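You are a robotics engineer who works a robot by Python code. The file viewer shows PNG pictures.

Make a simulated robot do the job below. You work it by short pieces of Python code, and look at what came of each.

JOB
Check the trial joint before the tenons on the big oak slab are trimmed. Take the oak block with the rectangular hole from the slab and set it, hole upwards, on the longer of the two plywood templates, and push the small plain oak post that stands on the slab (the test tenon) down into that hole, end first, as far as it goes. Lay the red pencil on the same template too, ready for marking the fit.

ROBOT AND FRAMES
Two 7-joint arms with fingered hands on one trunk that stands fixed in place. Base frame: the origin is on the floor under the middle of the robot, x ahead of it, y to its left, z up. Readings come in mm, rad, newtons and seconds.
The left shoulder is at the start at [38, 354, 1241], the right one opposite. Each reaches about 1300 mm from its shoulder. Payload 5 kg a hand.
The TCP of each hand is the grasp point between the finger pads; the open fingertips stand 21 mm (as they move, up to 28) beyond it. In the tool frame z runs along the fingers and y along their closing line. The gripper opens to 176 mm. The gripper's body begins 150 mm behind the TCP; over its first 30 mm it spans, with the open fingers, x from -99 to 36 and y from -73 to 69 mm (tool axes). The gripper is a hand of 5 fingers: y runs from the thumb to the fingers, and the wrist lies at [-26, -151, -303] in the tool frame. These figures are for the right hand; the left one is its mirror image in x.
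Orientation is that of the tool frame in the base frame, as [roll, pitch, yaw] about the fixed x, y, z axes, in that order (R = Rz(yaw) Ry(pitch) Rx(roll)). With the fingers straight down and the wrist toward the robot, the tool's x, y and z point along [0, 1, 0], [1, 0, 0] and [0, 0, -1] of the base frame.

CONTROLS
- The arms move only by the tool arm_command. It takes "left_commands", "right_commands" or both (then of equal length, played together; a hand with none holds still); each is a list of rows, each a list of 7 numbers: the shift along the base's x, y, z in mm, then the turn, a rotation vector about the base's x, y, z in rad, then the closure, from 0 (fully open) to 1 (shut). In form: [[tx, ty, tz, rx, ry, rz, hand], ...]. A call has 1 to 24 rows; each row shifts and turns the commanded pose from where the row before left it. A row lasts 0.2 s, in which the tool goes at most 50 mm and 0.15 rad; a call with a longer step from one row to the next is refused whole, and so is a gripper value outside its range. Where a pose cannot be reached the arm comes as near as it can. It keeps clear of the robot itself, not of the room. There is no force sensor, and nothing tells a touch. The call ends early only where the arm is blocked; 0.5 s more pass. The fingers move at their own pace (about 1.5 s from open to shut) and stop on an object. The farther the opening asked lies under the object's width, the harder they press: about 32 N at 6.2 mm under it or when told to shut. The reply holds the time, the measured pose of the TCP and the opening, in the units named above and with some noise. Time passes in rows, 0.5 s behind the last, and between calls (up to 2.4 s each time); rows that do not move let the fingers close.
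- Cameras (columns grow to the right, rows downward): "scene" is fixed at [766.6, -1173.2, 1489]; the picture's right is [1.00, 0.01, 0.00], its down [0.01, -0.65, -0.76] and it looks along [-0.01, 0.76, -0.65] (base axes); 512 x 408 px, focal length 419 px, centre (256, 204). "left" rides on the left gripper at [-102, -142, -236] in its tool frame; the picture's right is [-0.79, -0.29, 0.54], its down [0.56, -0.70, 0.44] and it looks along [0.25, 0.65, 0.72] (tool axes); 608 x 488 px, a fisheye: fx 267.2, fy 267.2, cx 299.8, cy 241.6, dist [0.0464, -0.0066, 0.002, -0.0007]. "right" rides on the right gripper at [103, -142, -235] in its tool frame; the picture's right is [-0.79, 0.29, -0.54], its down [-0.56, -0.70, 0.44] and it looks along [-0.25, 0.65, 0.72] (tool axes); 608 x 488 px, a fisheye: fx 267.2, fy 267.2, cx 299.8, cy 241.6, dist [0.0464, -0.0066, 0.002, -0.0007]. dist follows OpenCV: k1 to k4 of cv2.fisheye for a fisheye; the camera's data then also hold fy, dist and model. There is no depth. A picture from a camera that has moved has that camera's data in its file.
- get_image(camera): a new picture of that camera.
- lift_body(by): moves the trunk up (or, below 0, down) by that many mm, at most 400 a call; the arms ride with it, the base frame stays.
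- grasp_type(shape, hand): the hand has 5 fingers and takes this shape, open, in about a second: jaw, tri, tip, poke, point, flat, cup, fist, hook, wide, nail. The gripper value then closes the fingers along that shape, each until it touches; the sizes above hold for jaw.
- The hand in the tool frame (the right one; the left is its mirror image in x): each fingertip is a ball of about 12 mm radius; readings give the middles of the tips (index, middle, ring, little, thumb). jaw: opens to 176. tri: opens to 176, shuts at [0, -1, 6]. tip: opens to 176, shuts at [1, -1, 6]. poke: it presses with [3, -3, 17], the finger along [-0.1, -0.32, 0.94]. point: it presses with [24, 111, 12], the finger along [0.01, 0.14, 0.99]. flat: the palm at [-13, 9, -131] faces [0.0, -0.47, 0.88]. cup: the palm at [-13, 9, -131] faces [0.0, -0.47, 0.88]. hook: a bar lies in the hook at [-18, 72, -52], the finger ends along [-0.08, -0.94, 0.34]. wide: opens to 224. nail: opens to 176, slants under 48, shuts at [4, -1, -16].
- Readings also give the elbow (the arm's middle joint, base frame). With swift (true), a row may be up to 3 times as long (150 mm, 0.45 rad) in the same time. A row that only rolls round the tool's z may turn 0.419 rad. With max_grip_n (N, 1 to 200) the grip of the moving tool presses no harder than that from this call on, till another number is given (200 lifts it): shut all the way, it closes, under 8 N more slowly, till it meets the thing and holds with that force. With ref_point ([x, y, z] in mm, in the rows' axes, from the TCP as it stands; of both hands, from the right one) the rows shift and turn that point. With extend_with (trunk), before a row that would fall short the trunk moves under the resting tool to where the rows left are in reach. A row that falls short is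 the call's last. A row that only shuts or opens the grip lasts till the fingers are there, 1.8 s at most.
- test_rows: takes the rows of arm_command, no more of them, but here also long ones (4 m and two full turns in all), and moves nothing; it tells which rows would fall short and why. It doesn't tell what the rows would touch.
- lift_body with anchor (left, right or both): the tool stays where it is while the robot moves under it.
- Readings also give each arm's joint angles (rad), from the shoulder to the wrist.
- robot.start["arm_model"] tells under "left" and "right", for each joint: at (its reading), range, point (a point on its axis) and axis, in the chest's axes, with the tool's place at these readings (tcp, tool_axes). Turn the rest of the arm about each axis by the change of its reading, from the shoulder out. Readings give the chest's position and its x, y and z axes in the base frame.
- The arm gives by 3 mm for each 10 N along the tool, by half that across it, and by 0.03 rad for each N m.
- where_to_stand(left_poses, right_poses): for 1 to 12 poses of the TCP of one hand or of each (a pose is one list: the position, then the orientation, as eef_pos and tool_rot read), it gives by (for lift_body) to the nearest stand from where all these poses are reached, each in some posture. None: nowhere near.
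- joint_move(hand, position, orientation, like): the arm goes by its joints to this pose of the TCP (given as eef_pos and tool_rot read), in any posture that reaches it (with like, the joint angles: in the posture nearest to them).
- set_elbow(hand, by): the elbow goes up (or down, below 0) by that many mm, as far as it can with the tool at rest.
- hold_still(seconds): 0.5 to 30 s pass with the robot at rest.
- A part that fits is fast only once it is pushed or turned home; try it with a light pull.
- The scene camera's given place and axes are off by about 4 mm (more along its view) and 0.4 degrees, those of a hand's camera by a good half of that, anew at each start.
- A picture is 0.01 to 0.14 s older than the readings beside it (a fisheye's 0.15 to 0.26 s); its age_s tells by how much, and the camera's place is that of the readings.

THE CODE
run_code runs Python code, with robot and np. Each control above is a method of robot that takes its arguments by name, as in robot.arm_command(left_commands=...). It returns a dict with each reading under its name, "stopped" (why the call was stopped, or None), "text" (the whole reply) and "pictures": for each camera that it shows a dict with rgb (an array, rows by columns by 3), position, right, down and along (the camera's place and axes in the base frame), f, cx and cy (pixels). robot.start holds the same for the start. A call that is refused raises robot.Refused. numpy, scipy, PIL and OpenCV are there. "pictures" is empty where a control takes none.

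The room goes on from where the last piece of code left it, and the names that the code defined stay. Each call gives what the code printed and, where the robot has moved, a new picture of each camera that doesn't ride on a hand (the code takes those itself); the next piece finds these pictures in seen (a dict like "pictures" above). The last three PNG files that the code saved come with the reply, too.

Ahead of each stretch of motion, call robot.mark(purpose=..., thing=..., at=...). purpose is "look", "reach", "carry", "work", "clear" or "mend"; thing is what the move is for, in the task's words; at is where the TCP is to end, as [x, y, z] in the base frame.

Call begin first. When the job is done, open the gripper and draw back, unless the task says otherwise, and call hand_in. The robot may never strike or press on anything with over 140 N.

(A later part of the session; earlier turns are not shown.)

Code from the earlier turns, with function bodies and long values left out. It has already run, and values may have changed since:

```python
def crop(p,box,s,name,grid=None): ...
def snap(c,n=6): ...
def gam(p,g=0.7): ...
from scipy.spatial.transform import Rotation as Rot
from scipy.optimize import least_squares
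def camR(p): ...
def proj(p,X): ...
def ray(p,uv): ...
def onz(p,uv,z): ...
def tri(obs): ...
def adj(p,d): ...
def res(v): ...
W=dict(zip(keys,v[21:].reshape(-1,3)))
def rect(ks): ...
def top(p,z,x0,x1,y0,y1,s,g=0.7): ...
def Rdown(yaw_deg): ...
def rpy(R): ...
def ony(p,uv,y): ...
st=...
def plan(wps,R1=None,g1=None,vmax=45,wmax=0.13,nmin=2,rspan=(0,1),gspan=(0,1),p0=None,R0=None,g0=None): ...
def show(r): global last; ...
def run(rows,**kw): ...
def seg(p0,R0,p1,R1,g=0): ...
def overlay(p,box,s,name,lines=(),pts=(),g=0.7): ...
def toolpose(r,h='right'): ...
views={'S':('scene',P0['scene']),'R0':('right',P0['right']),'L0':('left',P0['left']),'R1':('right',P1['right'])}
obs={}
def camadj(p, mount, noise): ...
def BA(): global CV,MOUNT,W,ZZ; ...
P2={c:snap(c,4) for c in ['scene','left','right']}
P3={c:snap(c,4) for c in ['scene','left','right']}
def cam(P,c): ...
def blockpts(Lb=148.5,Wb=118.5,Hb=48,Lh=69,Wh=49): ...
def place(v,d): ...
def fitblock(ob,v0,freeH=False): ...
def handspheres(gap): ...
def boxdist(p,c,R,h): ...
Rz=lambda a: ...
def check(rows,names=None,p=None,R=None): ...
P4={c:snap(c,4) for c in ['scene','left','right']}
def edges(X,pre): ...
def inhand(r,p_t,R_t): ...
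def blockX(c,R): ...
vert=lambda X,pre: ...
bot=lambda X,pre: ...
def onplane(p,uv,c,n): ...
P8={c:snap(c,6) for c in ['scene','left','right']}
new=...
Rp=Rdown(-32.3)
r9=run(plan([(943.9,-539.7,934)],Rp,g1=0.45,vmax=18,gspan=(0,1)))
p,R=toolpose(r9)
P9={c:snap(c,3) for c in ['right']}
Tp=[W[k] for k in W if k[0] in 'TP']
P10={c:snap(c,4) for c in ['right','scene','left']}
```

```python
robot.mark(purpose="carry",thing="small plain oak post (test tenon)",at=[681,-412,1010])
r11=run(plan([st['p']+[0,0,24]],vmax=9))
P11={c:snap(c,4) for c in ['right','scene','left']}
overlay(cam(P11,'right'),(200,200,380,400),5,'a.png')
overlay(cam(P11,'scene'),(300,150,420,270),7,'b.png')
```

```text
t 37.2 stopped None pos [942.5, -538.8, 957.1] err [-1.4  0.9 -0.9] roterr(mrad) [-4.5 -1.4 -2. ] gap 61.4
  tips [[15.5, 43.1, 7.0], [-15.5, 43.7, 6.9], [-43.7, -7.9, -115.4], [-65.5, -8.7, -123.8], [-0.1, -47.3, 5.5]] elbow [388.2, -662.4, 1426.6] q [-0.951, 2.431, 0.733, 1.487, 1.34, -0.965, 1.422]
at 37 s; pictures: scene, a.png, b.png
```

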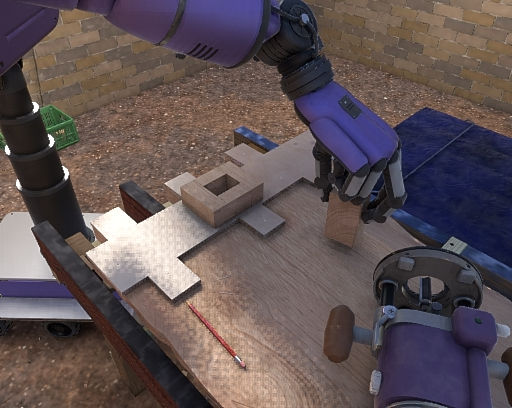

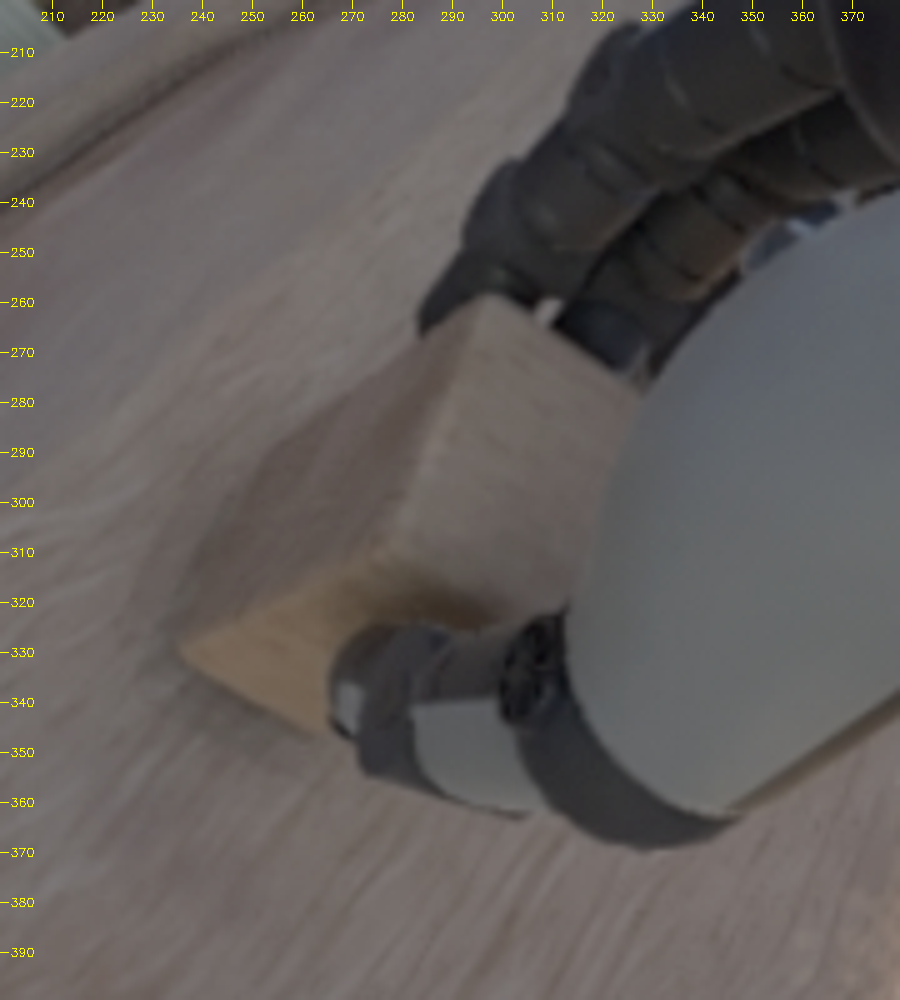

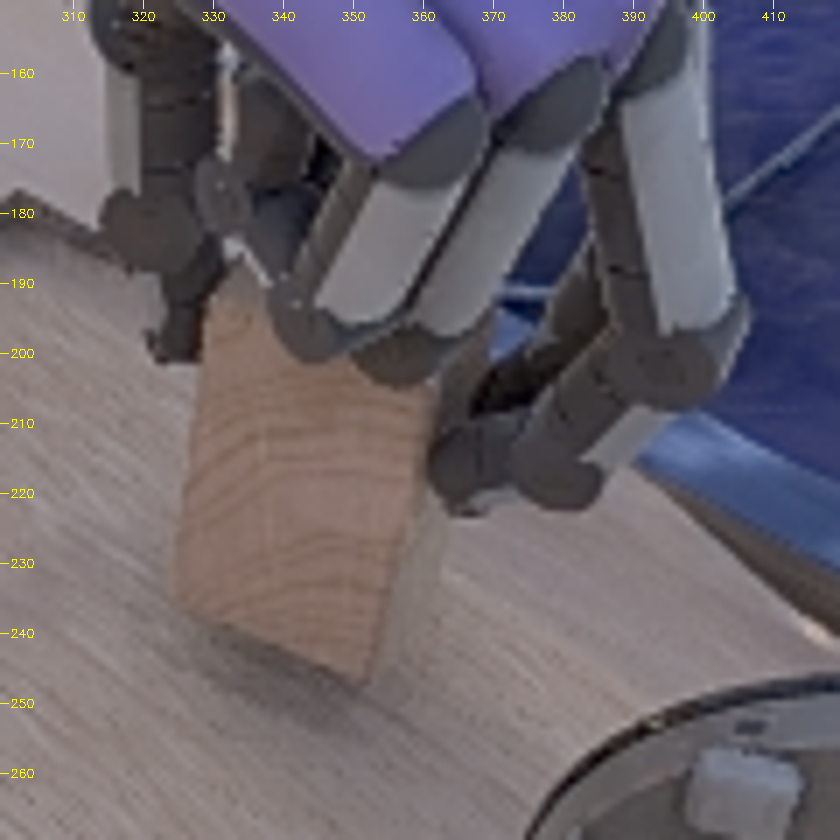

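```python
Rh=Rdown(44.8)
rows=plan([(930,-533,1035),(690,-416,1035),(681.1,-411.5,1008)],Rh,vmax=36,rspan=(0.03,0.95),wmax=0.14); print(len(rows))
r12=run(rows)
P12={c:snap(c,8) for c in ['right','scene','left']}
def postpts(Lp=65,Wp=45,Hp=118,ch=4):
    d={}
    for i,(a,b) in enumerate([(1,1),(1,-1),(-1,-1),(-1,1)]):
        d['P%d'%(i+1)]=np.array([a*Lp/2,b*Wp/2,Hp]); d['P%db'%(i+1)]=np.array([a*Lp/2,b*Wp/2,ch])
    return d
p,R=toolpose(r12); cp=p+R@[0,-1.5,95]; print(cp)
XP=place(np.r_[cp,0,0,44.7],postpts()); XH=place(np.r_[680,-412.6,900.2,0,0,44.7],blockpts(149.5,120,50,69.5,49))
Ls=edges(XP,'P')+vert(XP,'P')+bot(XP,'P')+edges(XH,'H')+edges(XH,'B')
overlay(cam(P12,'right'),(170,230,340,400),7,'a.png',lines=Ls)
overlay(cam(P12,'scene'),(170,110,280,230),9,'b.png',lines=Ls)
overlay(cam(P12,'left'),(465,130,585,250),9,'c.png',lines=Ls)
```

```text
18
t 41.2 stopped None pos [681.2, -410.7, 1008.0] err [0.1 0.8 0. ] roterr(mrad) [ 3.9 -2.6 -6.7] gap 61.4
  tips [[15.5, 43.1, 7.0], [-15.5, 43.7, 6.9], [-43.7, -7.9, -115.4], [-65.5, -8.7, -123.8], [-0.1, -47.3, 5.5]] elbow [201.7, -810.6, 1357.2] q [-0.784, 1.925, 0.883, 2.03, 1.815, -0.81, -0.075]
[ 680.4 -411.4  913. ]
at 41 s; pictures: scene, a.png, b.png, c.png
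```

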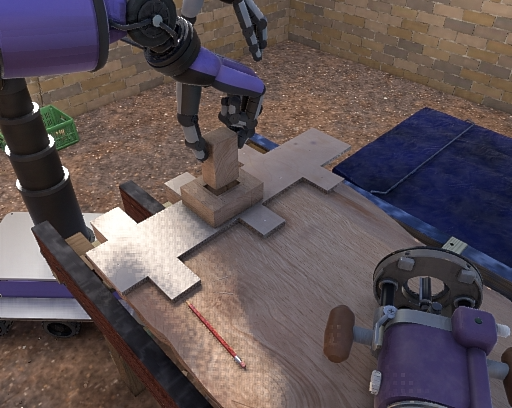

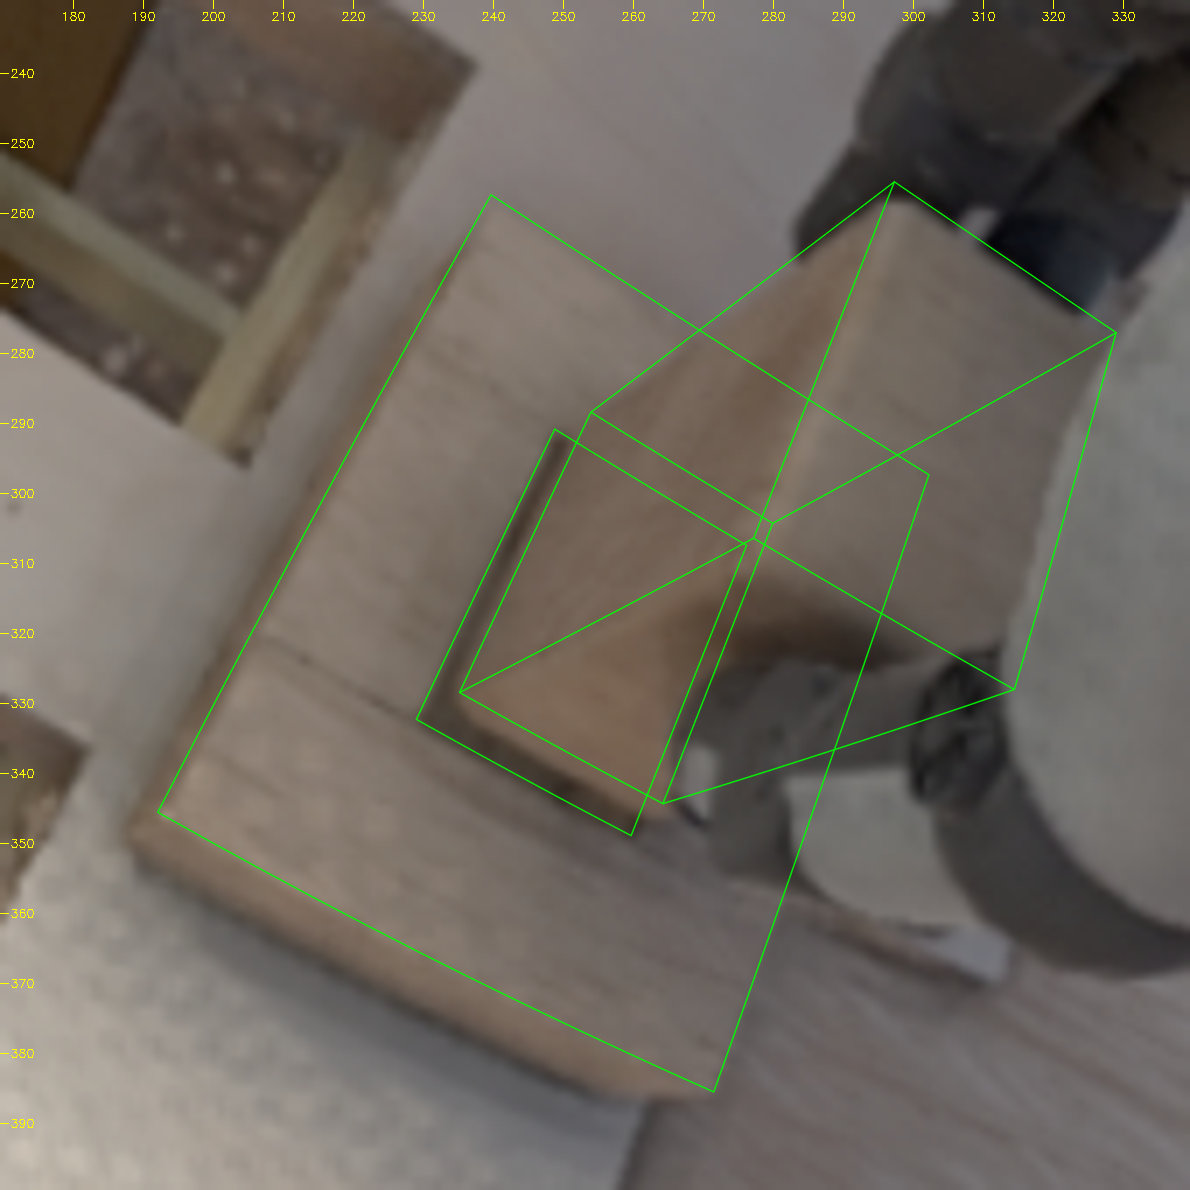

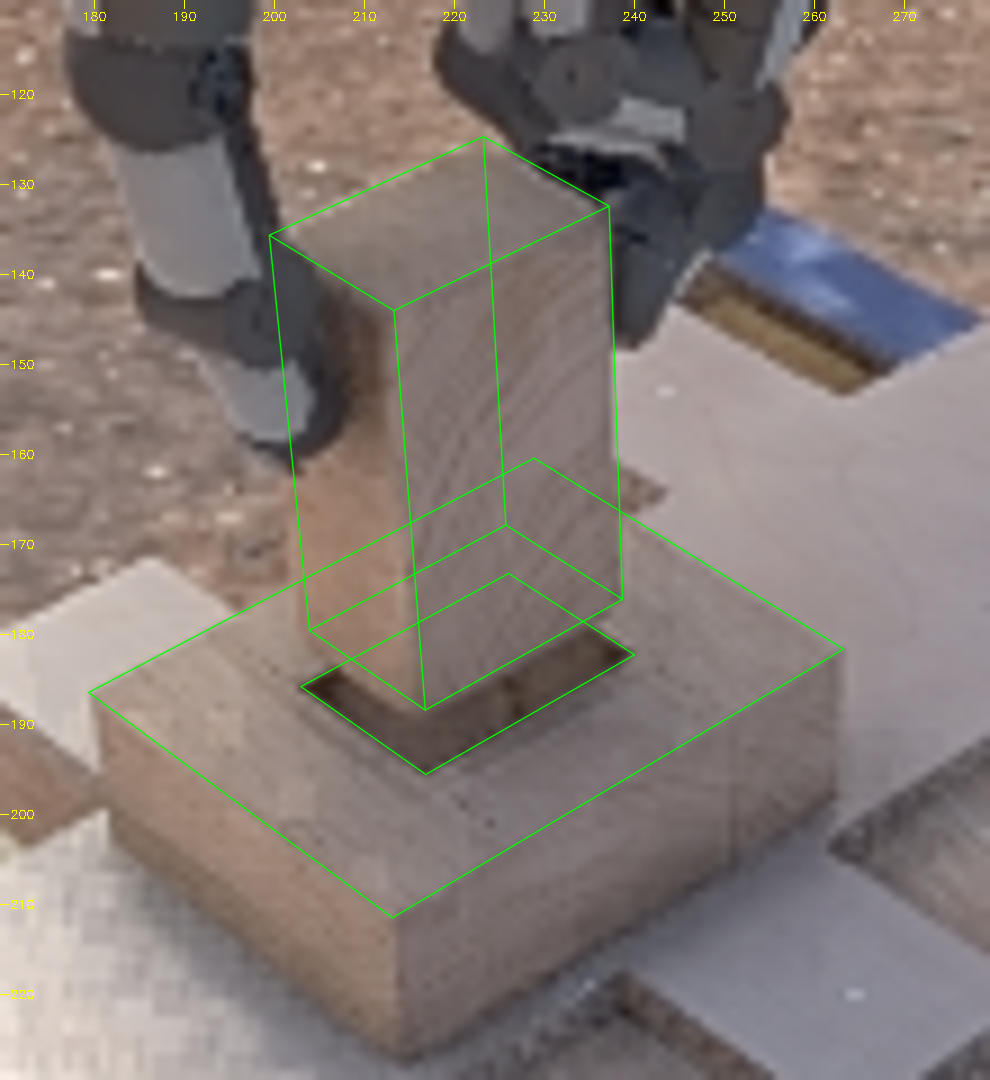

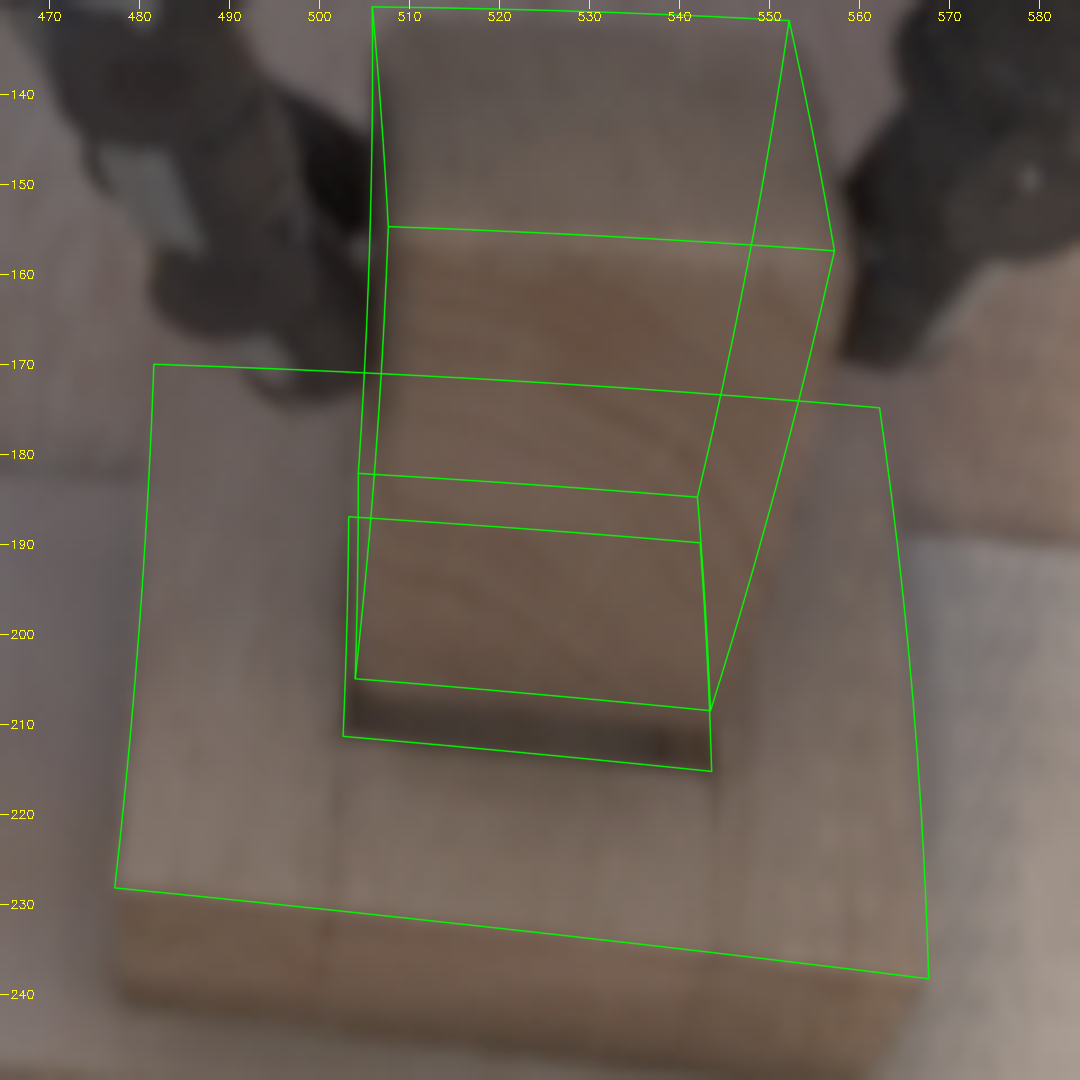

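```python
from scipy.ndimage import map_coordinates
def profile(c,A,B,t0=0.1,t1=0.9,w=5):
    # mean colour across the projected edge; returns offsets and gradient size
    pts=np.linspace(A+(B-A)*t0,A+(B-A)*t1,40); u=proj(c,pts); tn=np.gradient(u,axis=0); tn/=np.linalg.norm(tn,axis=1)[:,None]; n=np.c_[-tn[:,1],tn[:,0]]
    o=np.arange(-w,w+.01,.1); q=u[:,None,:]+o[None,:,None]*n[:,None,:]
    im=c['f32']; v=np.stack([map_coordinates(im[...,k],[q[...,1],q[...,0]],order=3) for k in range(3)],-1).mean(0)
    g=np.linalg.norm(np.gradient(v,axis=0),axis=1)*10
    return o,g,u,n,v
def edgeobs(c,A,B,t0=.1,t1=.9,w=3):
    o,g,u,n,v=profile(c,A,B,t0,t1,w); i=np.argmax(g); return o[i],g[i],u[20],n[20]
cS,cR,cL=cam(P12,'scene'),cam(P12,'right'),cam(P12,'left')
crop(gam(P12['scene']),(190,115,250,205),13,'b.png',10)
crop(gam(P12['right']),(215,245,330,365),10,'a.png',10)
crop(gam(P12['left']),(490,120,570,225),11,'c.png',10)
for nm,c,L_ in [('S',cS,[('P4','P4b',.6,.95),('P3','P3b',.1,.9),('P2','P2b',.4,.95),('P3b','P2b',.1,.9),('P4b','P3b',.3,.9),('P4','P1',.1,.9),('P3','P2',.1,.9)]),('R',cR,[('P1','P1b',.05,.3),('P1','P1b',.5,.9),('P4','P4b',.1,.9),('P1b','P4b',.1,.9),('P4b','P3b',.1,.8),('P1','P2',.1,.7),('P1','P4',.1,.9)]),('L',cL,[('P4','P4b',.3,.9),('P2','P2b',.1,.6),('P1b','P4b',.1,.9),('P1','P4',.1,.9),('P3','P4',.1,.9)])]:
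    for a,b,t0,t1 in L_:
        o,g,u,n=edgeobs(c,XP[a],XP[b],t0,t1); print(nm,a,b,'off %.1f grad %.1f'%(o,g),u,(o*n))
    for a,b in [('H1','H4'),('H4','H3'),('H3','H2')]:
        o,g,u,n=edgeobs(c,XH[a],XH[b],w=1.5); print(nm,a,b,'off %.1f grad %.1f'%(o,g),u,(o*n))
```

```text
S P4 P4b off 1.7 grad 23.3 [203.  170.5] [-1.7  0.2]
S P3 P3b off 2.2 grad 14.9 [215.1 167.6] [-2.2  0.2]
S P2 P2b off 0.3 grad 69.5 [238.2 163. ] [-0.3  0. ]
S P3b P2b off 0.6 grad 39.2 [228.1 182. ] [0.3 0.5]
S P4b P3b off 1.7 grad 86.7 [211.6 184.9] [-1.   1.4]
S P4 P1 off 0.7 grad 57.1 [211.8 129.9] [0.3 0.6]
S P3 P2 off 0.4 grad 21.7 [225.7 138. ] [0.2 0.4]
S H1 H4 off 0.3 grad 14.1 [214.5 179.5] [-0.1 -0.3]
S H4 H3 off 0.3 grad 86.6 [209.9 190.7] [-0.2  0.2]
S H3 H2 off 0.3 grad 43.6 [228.9 188.6] [0.1 0.3]
R P1 P1b off -1.0 grad 40.8 [287.7 262.8] [0.6 0.8]
R P1 P1b off -0.7 grad 14.4 [264.4 280.5] [0.4 0.6]
R P4 P4b off -1.1 grad 5.8 [252.3 319.5] [0.5 1. ]
R P1b P4b off 0.9 grad 25.4 [244.7 308. ] [-0.8 -0.4]
R P4b P3b off 2.6 grad 37.2 [248.7 336. ] [-1.2  2.3]
R P1 P2 off 1.1 grad 41.3 [310.6 264.5] [-0.6  0.9]
R P1 P4 off -0.4 grad 13.2 [287.7 279.8] [0.4 0.1]
R H1 H4 off -0.2 grad 31.5 [239.  311.2] [0.2 0.1]
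R H4 H3 off 0.9 grad 27.7 [244.8 341. ] [-0.4  0.8]
R H3 H2 off 0.3 grad 8.8 [268.4 327. ] [0.3 0.1]
L P4 P4b off -2.0 grad 3.4 [548.6 191.1] [1.9 0.5]
L P2 P2b off -2.0 grad 14.9 [505.7 151.1] [2. 0.]
L P1b P4b off 1.7 grad 12.4 [524.2 206.6] [-0.2  1.7]
L P1 P4 off 1.9 grad 8.8 [533.1 155.8] [-0.1  1.9]
L P3 P4 off 0.2 grad 7.6 [554.8 144.3] [-0.2  0. ]
L H1 H4 off 0.5 grad 19.9 [523.6 213.2] [-0.   0.5]
L H4 H3 off 0.6 grad 2.6 [543.  201.9] [ 0.6 -0. ]
L H3 H2 off 0.9 grad 2.2 [522.4 188.2] [ 0.1 -0.9]
at 41 s; pictures: b.png, a.png, c.png
```

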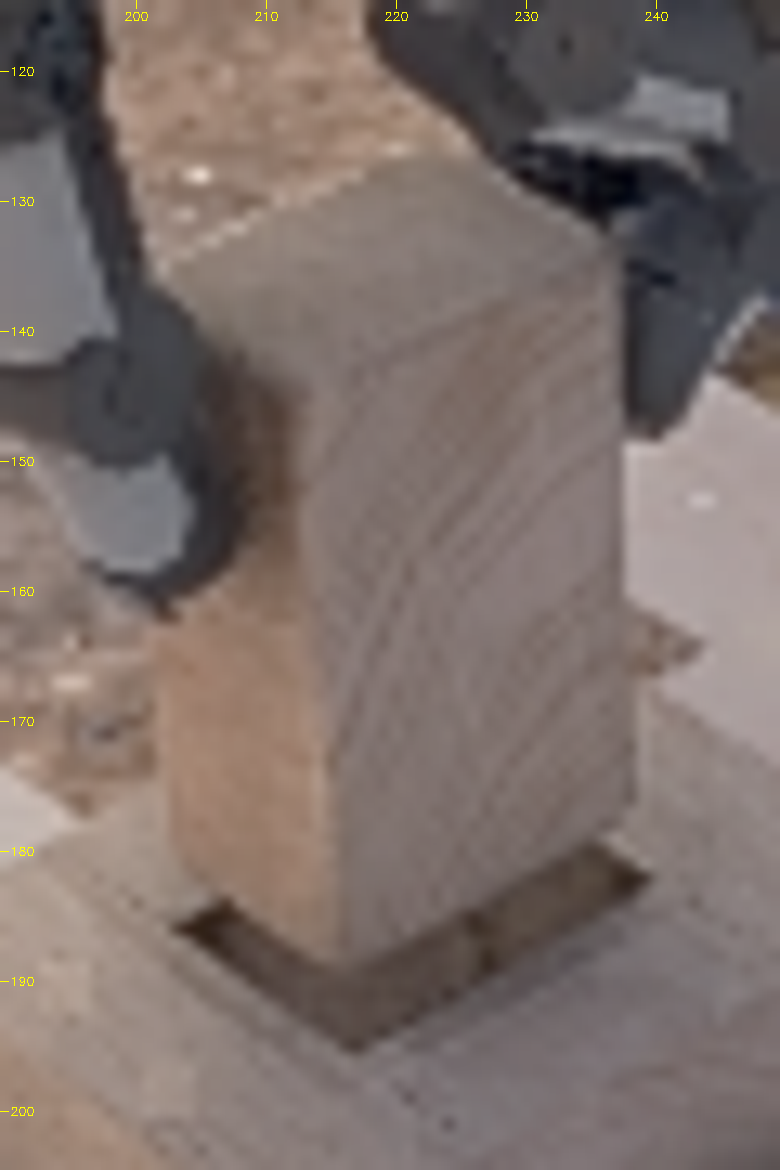

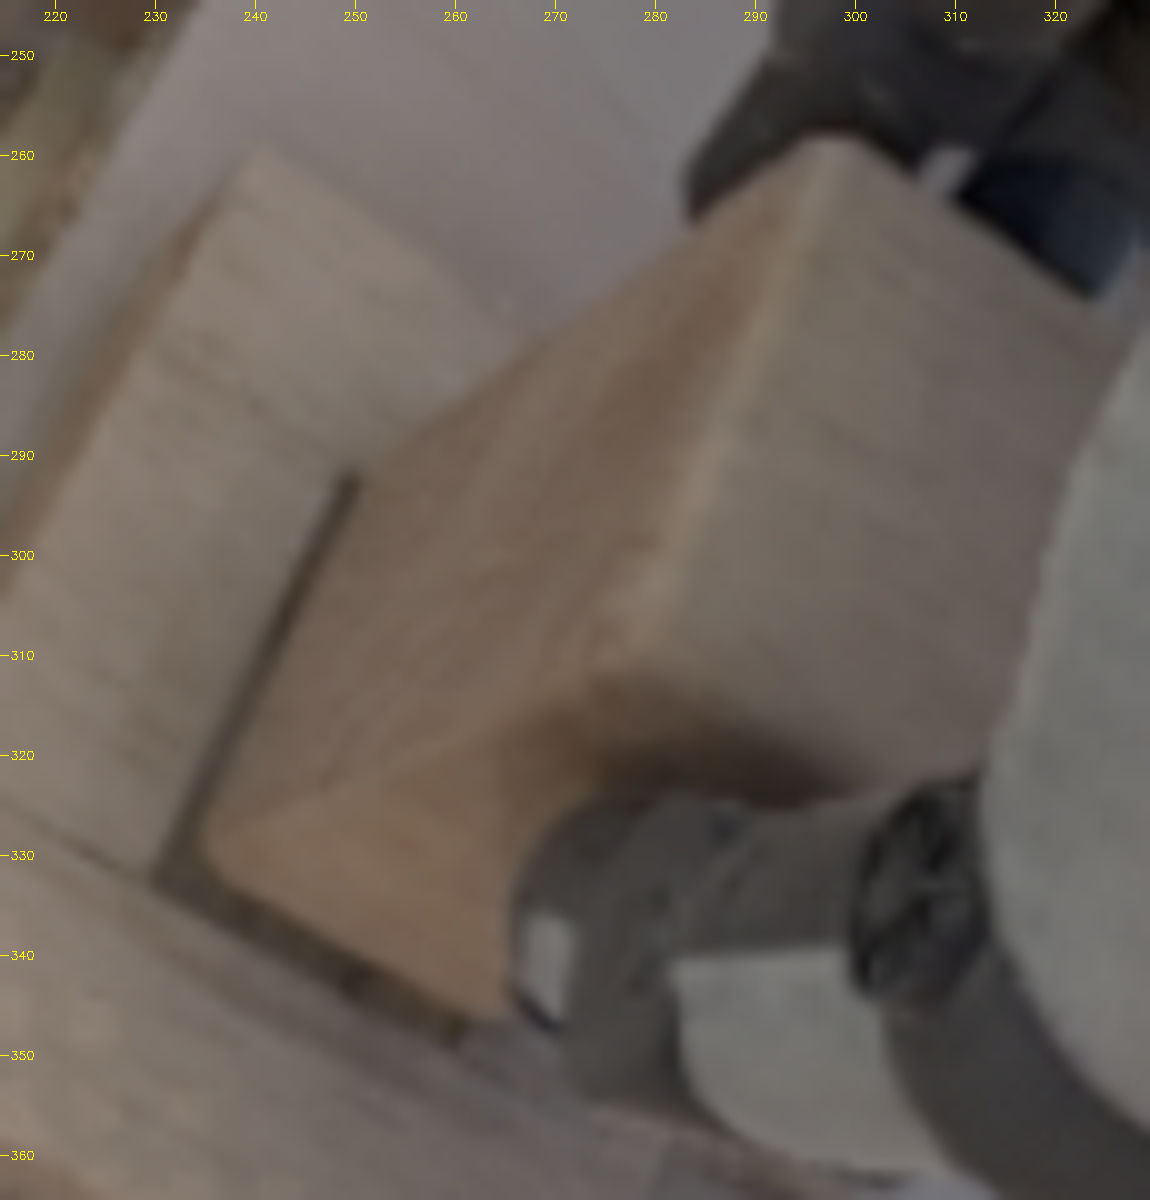

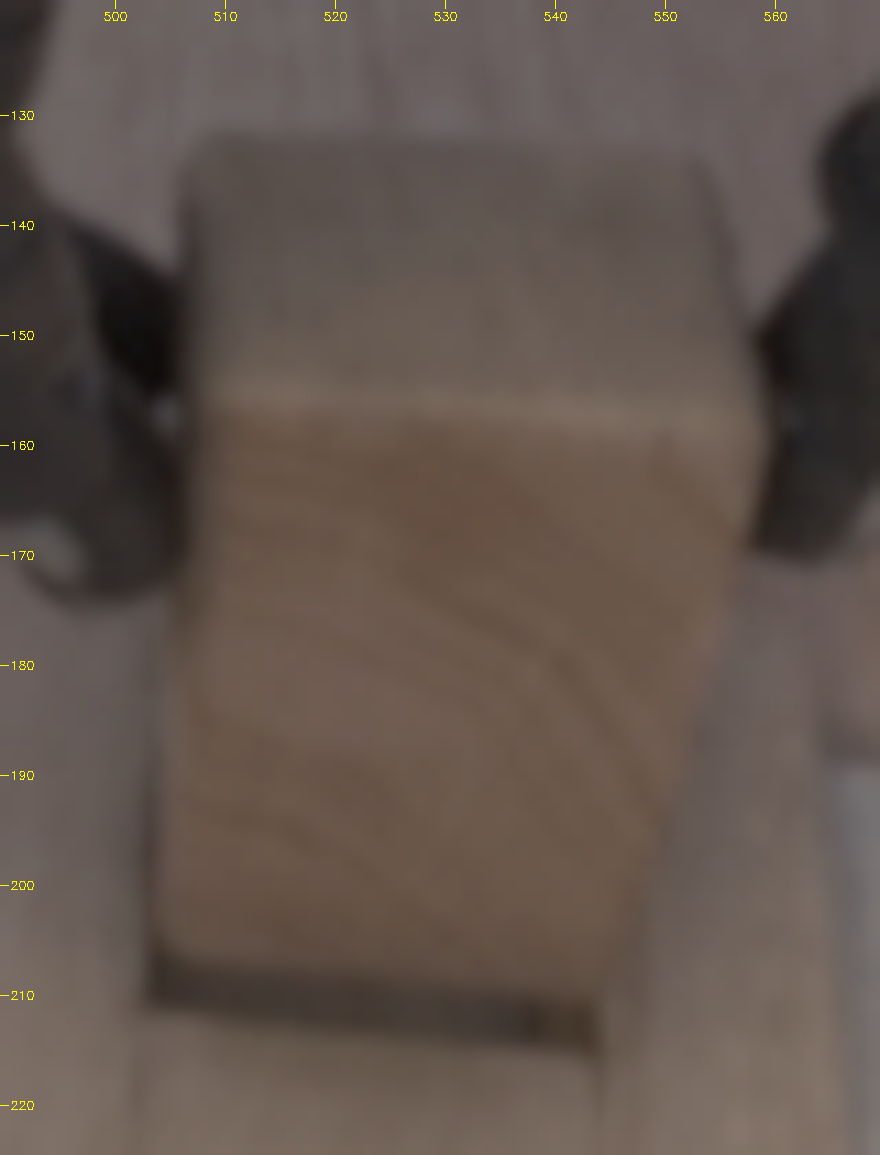

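```python
def grab(c,A,B,t0,t1,nseg=3,w=2.5,off=0):
    out=[]
    ts=np.linspace(t0,t1,nseg+1)
    for a,b in zip(ts,ts[1:]):
        o,g,u,n,v=profile(c,A,B,a,b,5); m=np.abs(o-off)<=w; i=np.argmax(np.where(m,g,0))
        # centroid round the peak
        k=(np.abs(o-o[i])<=1.2); ww=np.maximum(g[k]-.5*g[i],0); oo=(o[k]*ww).sum()/ww.sum()
        um=proj(c,A+(B-A)*(a+b)/2)[0]; nn=n[20]
        out.append(((a+b)/2,um+oo*nn,nn,g[i]))
    return out
def model(v):
    X=place(v[:6],postpts(v[6],v[7],118,v[8])); X.update(place(np.r_[v[9:12],0,0,v[12]],blockpts(v[15],v[16],50,v[13],v[14]))); return X
v0=np.r_[679,-413,913,0,0,44.5,67,46.5,3, 680,-412.6,900.2,44.7,69.5,49,149.5,120]
EL={'S':[('P4','P4b',.62,.97,1),('P3','P3b',.35,.95,2),('P2','P2b',.4,.95,3),('P3b','P2b',.1,.85,3),('P4b','P3b',.35,.9,2),('H4','H3',.1,.9,2),('H3','H2',.1,.9,3),('B3','B2',.1,.9,3),('B4','B3',.1,.9,3)],
'R':[('P1','P1b',.05,.28,1),('P1','P1b',.35,.95,3),('P4','P4b',.3,.9,1),('P1b','P4b',.1,.9,3),('P4b','P3b',.15,.8,3),('H1','H4',.1,.9,3),('H4','H3',.1,.9,3),('B1','B4',.1,.9,3),('B4','B3',.1,.9,3),('B1','B2',.05,.4,1)],
'L':[('P4','P4b',.4,.9,2),('P1','P1b',.65,.95,1),('P1b','P4b',.1,.9,3),('H1','H4',.1,.9,3),('B1','B4',.1,.9,3),('B3','B4',.4,.9,2)]}
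CC={'S':cS,'R':cR,'L':cL}
v=v0.copy(); cn=np.zeros(12)
for it in range(3):
    X=model(v); cs={'S':cS,'R':camadj(cR,np.zeros(6),cn[:6]),'L':camadj(cL,np.zeros(6),cn[6:])}
    E=[(nm,a,b)+e for nm in EL for a,b,t0,t1,ns in EL[nm] for e in grab(cs[nm],X[a],X[b],t0,t1,ns,w=2.0 if it==0 else 1.3)]
    def res(x,pr=True):
        X=model(x); cs={'S':cS,'R':camadj(cR,np.zeros(6),x[17:23]),'L':camadj(cL,np.zeros(6),x[23:29])}
        r=[(proj(cs[nm],X[a]+(X[b]-X[a])*t)[0]-u)@n/(0.25 if g>10 else 0.6) for nm,a,b,t,u,n,g in E]
        r+=[(x[2]-913)/1,(x[8]-3)/2,(x[11]-900.2)/.3,(x[13]-69.5)/.7,(x[14]-49)/.7,(x[15]-149.5)/.7,(x[16]-119.5)/.7,x[3]/1.5,x[4]/1.5]
        r+=list(x[17:20]/1)+list(x[20:23]/.002)+list(x[23:26]/.7)+list(x[26:29]/.001)
        return np.array(r)
    s=least_squares(res,np.r_[v,cn],x_scale='jac',loss='soft_l1'); v=s.x[:17]; cn=s.x[17:]
cov=np.linalg.inv(s.jac.T@s.jac)
print('post',v[:9]); print(' sd',np.sqrt(np.diag(cov))[:9]); print('hole',v[9:]); print('cams',cn*([1,1,1,1000,1000,1000]*2))
print('offset (along, across)',Rz(v[12]).T@(v[:3]-v[9:12]),'yaw',v[5]-v[12])
print([(e[0],e[1],e[2],round(float(f),1)) for e,f in zip(E,s.fun) if abs(f)>1.5])
X=model(v); Ls=vert(X,'P')+bot(X,'P')+edges(X,'H')
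cs={'S':cS,'R':camadj(cR,np.zeros(6),cn[:6]),'L':camadj(cL,np.zeros(6),cn[6:])}
overlay(cs['R'],(215,245,330,365),9,'a.png',lines=Ls); overlay(cs['S'],(190,115,250,205),12,'b.png',lines=Ls); overlay(cs['L'],(490,120,570,225),10,'c.png',lines=Ls)
```

```text
post [ 678.9 -412.   912.8    0.4   -0.7   44.    66.8   46.6    2.2]
 sd [0.5 0.7 0.9 0.4 0.6 0.4 0.6 1.2 1.1]
hole [ 679.7 -413.2  900.1   44.5   69.8   50.   149.   119.4]
cams [-0.4  0.5  0.6  0.6 -0.2  0.8 -0.1 -0.7  0.  -0.4  0.1 -0.2]
offset (along, across) [ 0.3  1.4 12.7] yaw -0.5014276960481681
[('S', 'P4', 'P4b', -1.6), ('S', 'B4', 'B3', 3.8), ('L', 'P4', 'P4b', 2.7), ('L', 'P1', 'P1b', -2.4), ('L', 'B3', 'B4', 2.8)]
at 41 s; pictures: a.png, b.png, c.png
```

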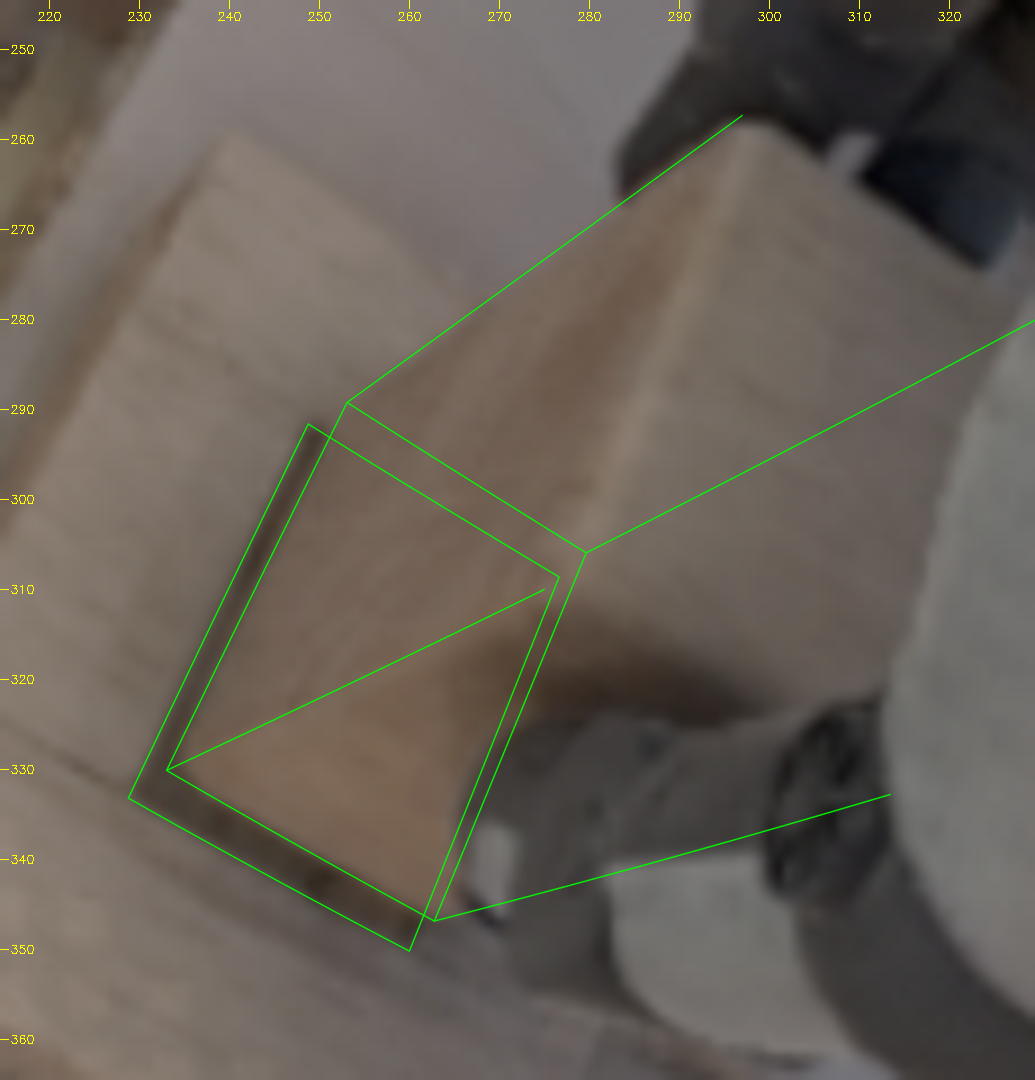

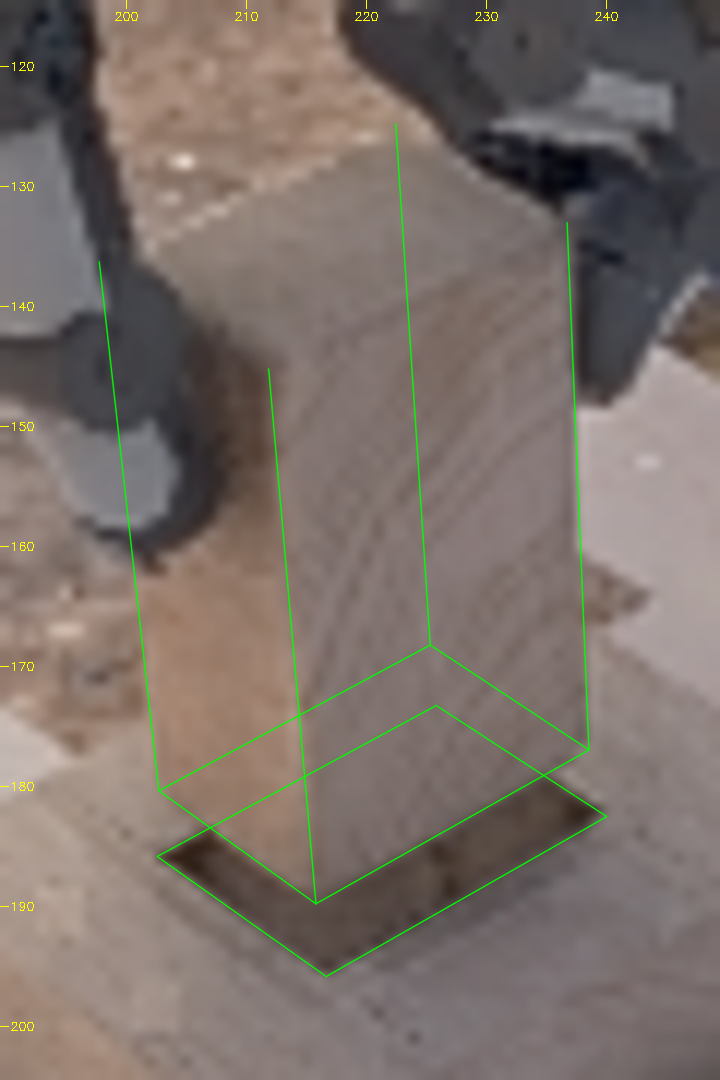

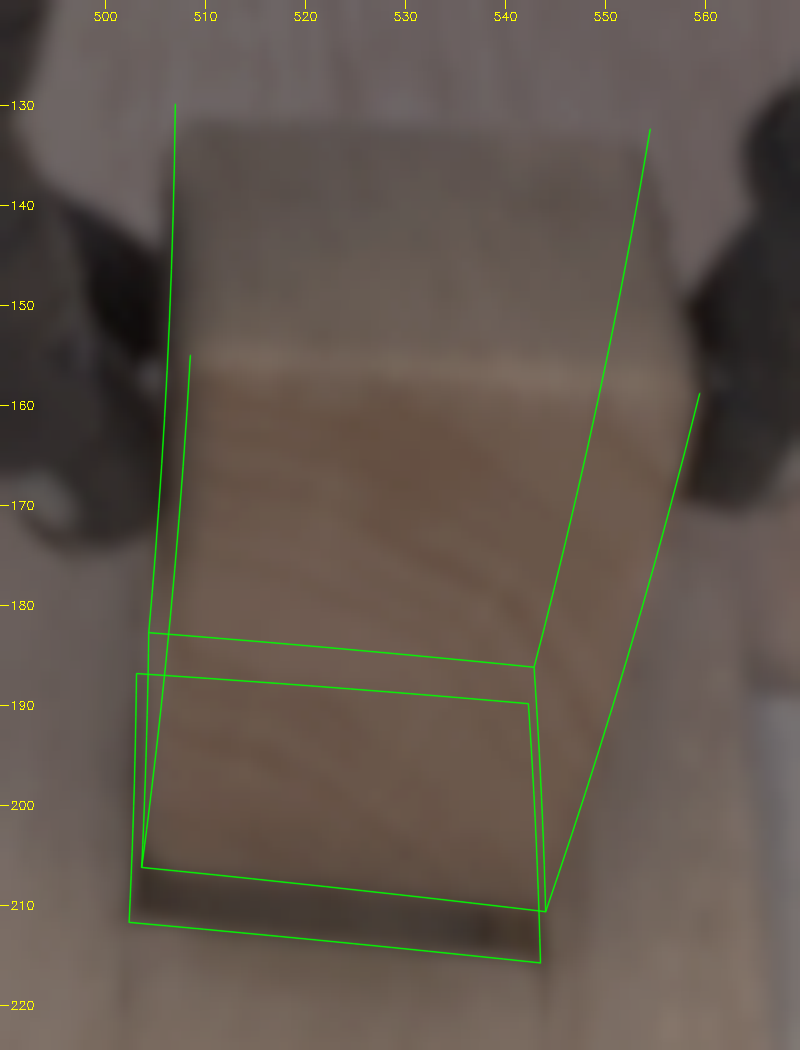

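```python
sg={'1':(1,1),'2':(1,-1),'3':(-1,-1),'4':(-1,1)}
def cands(x,a,b,t):
    L_,W_,c=x[6],x[7],x[8]; H_=118; R=Rot.from_euler('xyz',x[3:6],degrees=True).as_matrix()
    sa,sb=np.array(sg[a[1]]),np.array(sg[b[1]]); h=np.array([L_/2,W_/2])
    if a[1]==b[1]:
        z=H_+(3-H_)*t; P_=[np.r_[sa*(h-[c,0]),z],np.r_[sa*(h-[0,c]),z]]
    else:
        xy=(sa+(sb-sa)*t)*h; out=(sa+sb)/2
        P_=[np.r_[xy,c],np.r_[xy-out*c,0]] if a.endswith('b') else [np.r_[xy,H_-c],np.r_[xy-out*c,H_]]
    return x[:3]+np.array(P_)@R.T
crease={('S','P3','P3b'),('R','P4','P4b')}
extra=[(nm,a,b)+e for nm,a,b,t0,t1,ns in [('S','P4','P1',.15,.85,2),('R','P1','P2',.1,.7,2),('L','P2','P3',.15,.85,2)] for e in grab(cs[nm],X[a],X[b],t0,t1,ns,w=2.5)]
E2=[e for e in E if not(e[0]=='L' and e[1]=='P1' and e[2]=='P1b')]+extra
def res2(x):
    X=model(x); cs={'S':cS,'R':camadj(cR,np.zeros(6),x[17:23]),'L':camadj(cL,np.zeros(6),x[23:29])}; r=[]
    for nm,a,b,t,u,n,g in E2:
        if a[0]=='P':
            d=(proj(cs[nm],cands(x,a,b,t))-u)@n
            sgn=np.sign((u-proj(cs[nm],x[:3]+[0,0,59])[0])@n)
            d=d.mean() if (nm,a,b) in crease else sgn*(sgn*d).max()
        else: d=(proj(cs[nm],X[a]+(X[b]-X[a])*t)[0]-u)@n
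        r.append(d/(0.25 if g>10 and (nm,a,b) not in crease else 0.6))
    r+=[(x[2]-913)/1,(x[8]-2.5)/1,(x[11]-900.2)/.3,(x[13]-69.5)/.7,(x[14]-49.5)/.7,(x[15]-149.5)/.7,(x[16]-119.5)/.7,x[3]/1.5,x[4]/1.5,((x[13]-x[6])-(x[14]-x[7]))/.3]
    r+=list(x[17:20]/1)+list(x[20:23]/.002)+list(x[23:26]/.7)+list(x[26:29]/.001)
    return np.array(r)
s=least_squares(res2,np.r_[v,cn],x_scale='jac',loss='soft_l1'); x=s.x; cov=np.linalg.inv(s.jac.T@s.jac)
print('cost',s.cost,'post',x[:9]); print(' sd',np.sqrt(np.diag(cov))[:9]); print('hole',x[9:17])
print('offset (along, across)',Rz(x[12]).T@(x[:3]-x[9:12]),'yaw',x[5]-x[12])
print([(e[0],e[1],e[2],round(float(f),1)) for e,f in zip(E2,s.fun) if abs(f)>1.5])
```

```text
cost 19.06392986908655 post [ 678.9 -412.4  913.2    0.3    0.2   43.8   67.9   47.1    2.3]
 sd [0.4 0.5 0.4 0.3 0.5 0.4 0.7 0.9 0.6]
hole [ 679.7 -413.4  900.2   44.5   70.4   49.7  149.2  119.2]
offset (along, across) [ 0.1  1.3 13. ] yaw -0.7374272376593254
[('S', 'P4', 'P4b', -3.4), ('S', 'P2', 'P2b', 1.5), ('S', 'B4', 'B3', 4.0), ('L', 'P4', 'P4b', 1.8), ('L', 'B3', 'B4', -2.5), ('S', 'P4', 'P1', 1.6)]
at 41 s; pictures: none, as the robot has not moved
```

```python
robot.mark(purpose="work",thing="small plain oak post (test tenon) into the block's hole",at=[682,-412,945])
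p12=st['p'].copy(); Rh2=Rdown(45.4)
rows=plan([p12+[0.9,-0.9,-8],p12+[0.9,-0.9,-23]],Rh2,vmax=5,rspan=(0,.45))
r13=run(rows)
P13={c:snap(c,6) for c in ['right','scene','left']}
x2=x.copy(); x2[:3]=[x[9],x[10],x[2]-23]; x2[3:6]=[0,0,x[12]]
X=model(x2); Ls=edges(X,'P')+edges(X,'H')+edges(X,'B')
overlay(cam(P13,'right'),(170,230,340,400),6,'a.png',lines=Ls); overlay(cam(P13,'scene'),(170,110,280,230),8,'b.png',lines=Ls); overlay(cam(P13,'left'),(465,130,585,250),8,'c.png',lines=Ls)
```

```text
t 42.7 stopped None pos [682.4, -412.3, 994.5] err [0.4 0.1 9.5] roterr(mrad) [ 2.5 -1.1 -9.2] gap 62.1
  tips [[15.3, 42.2, 7.5], [-15.5, 43.7, 6.9], [-43.7, -7.9, -115.4], [-65.5, -8.7, -123.8], [-0.1, -47.3, 5.5]] elbow [208.6, -813.2, 1351.9] q [-0.831, 1.923, 0.904, 2.025, 1.801, -0.798, -0.087]
at 43 s; pictures: scene, a.png, b.png, c.png
```

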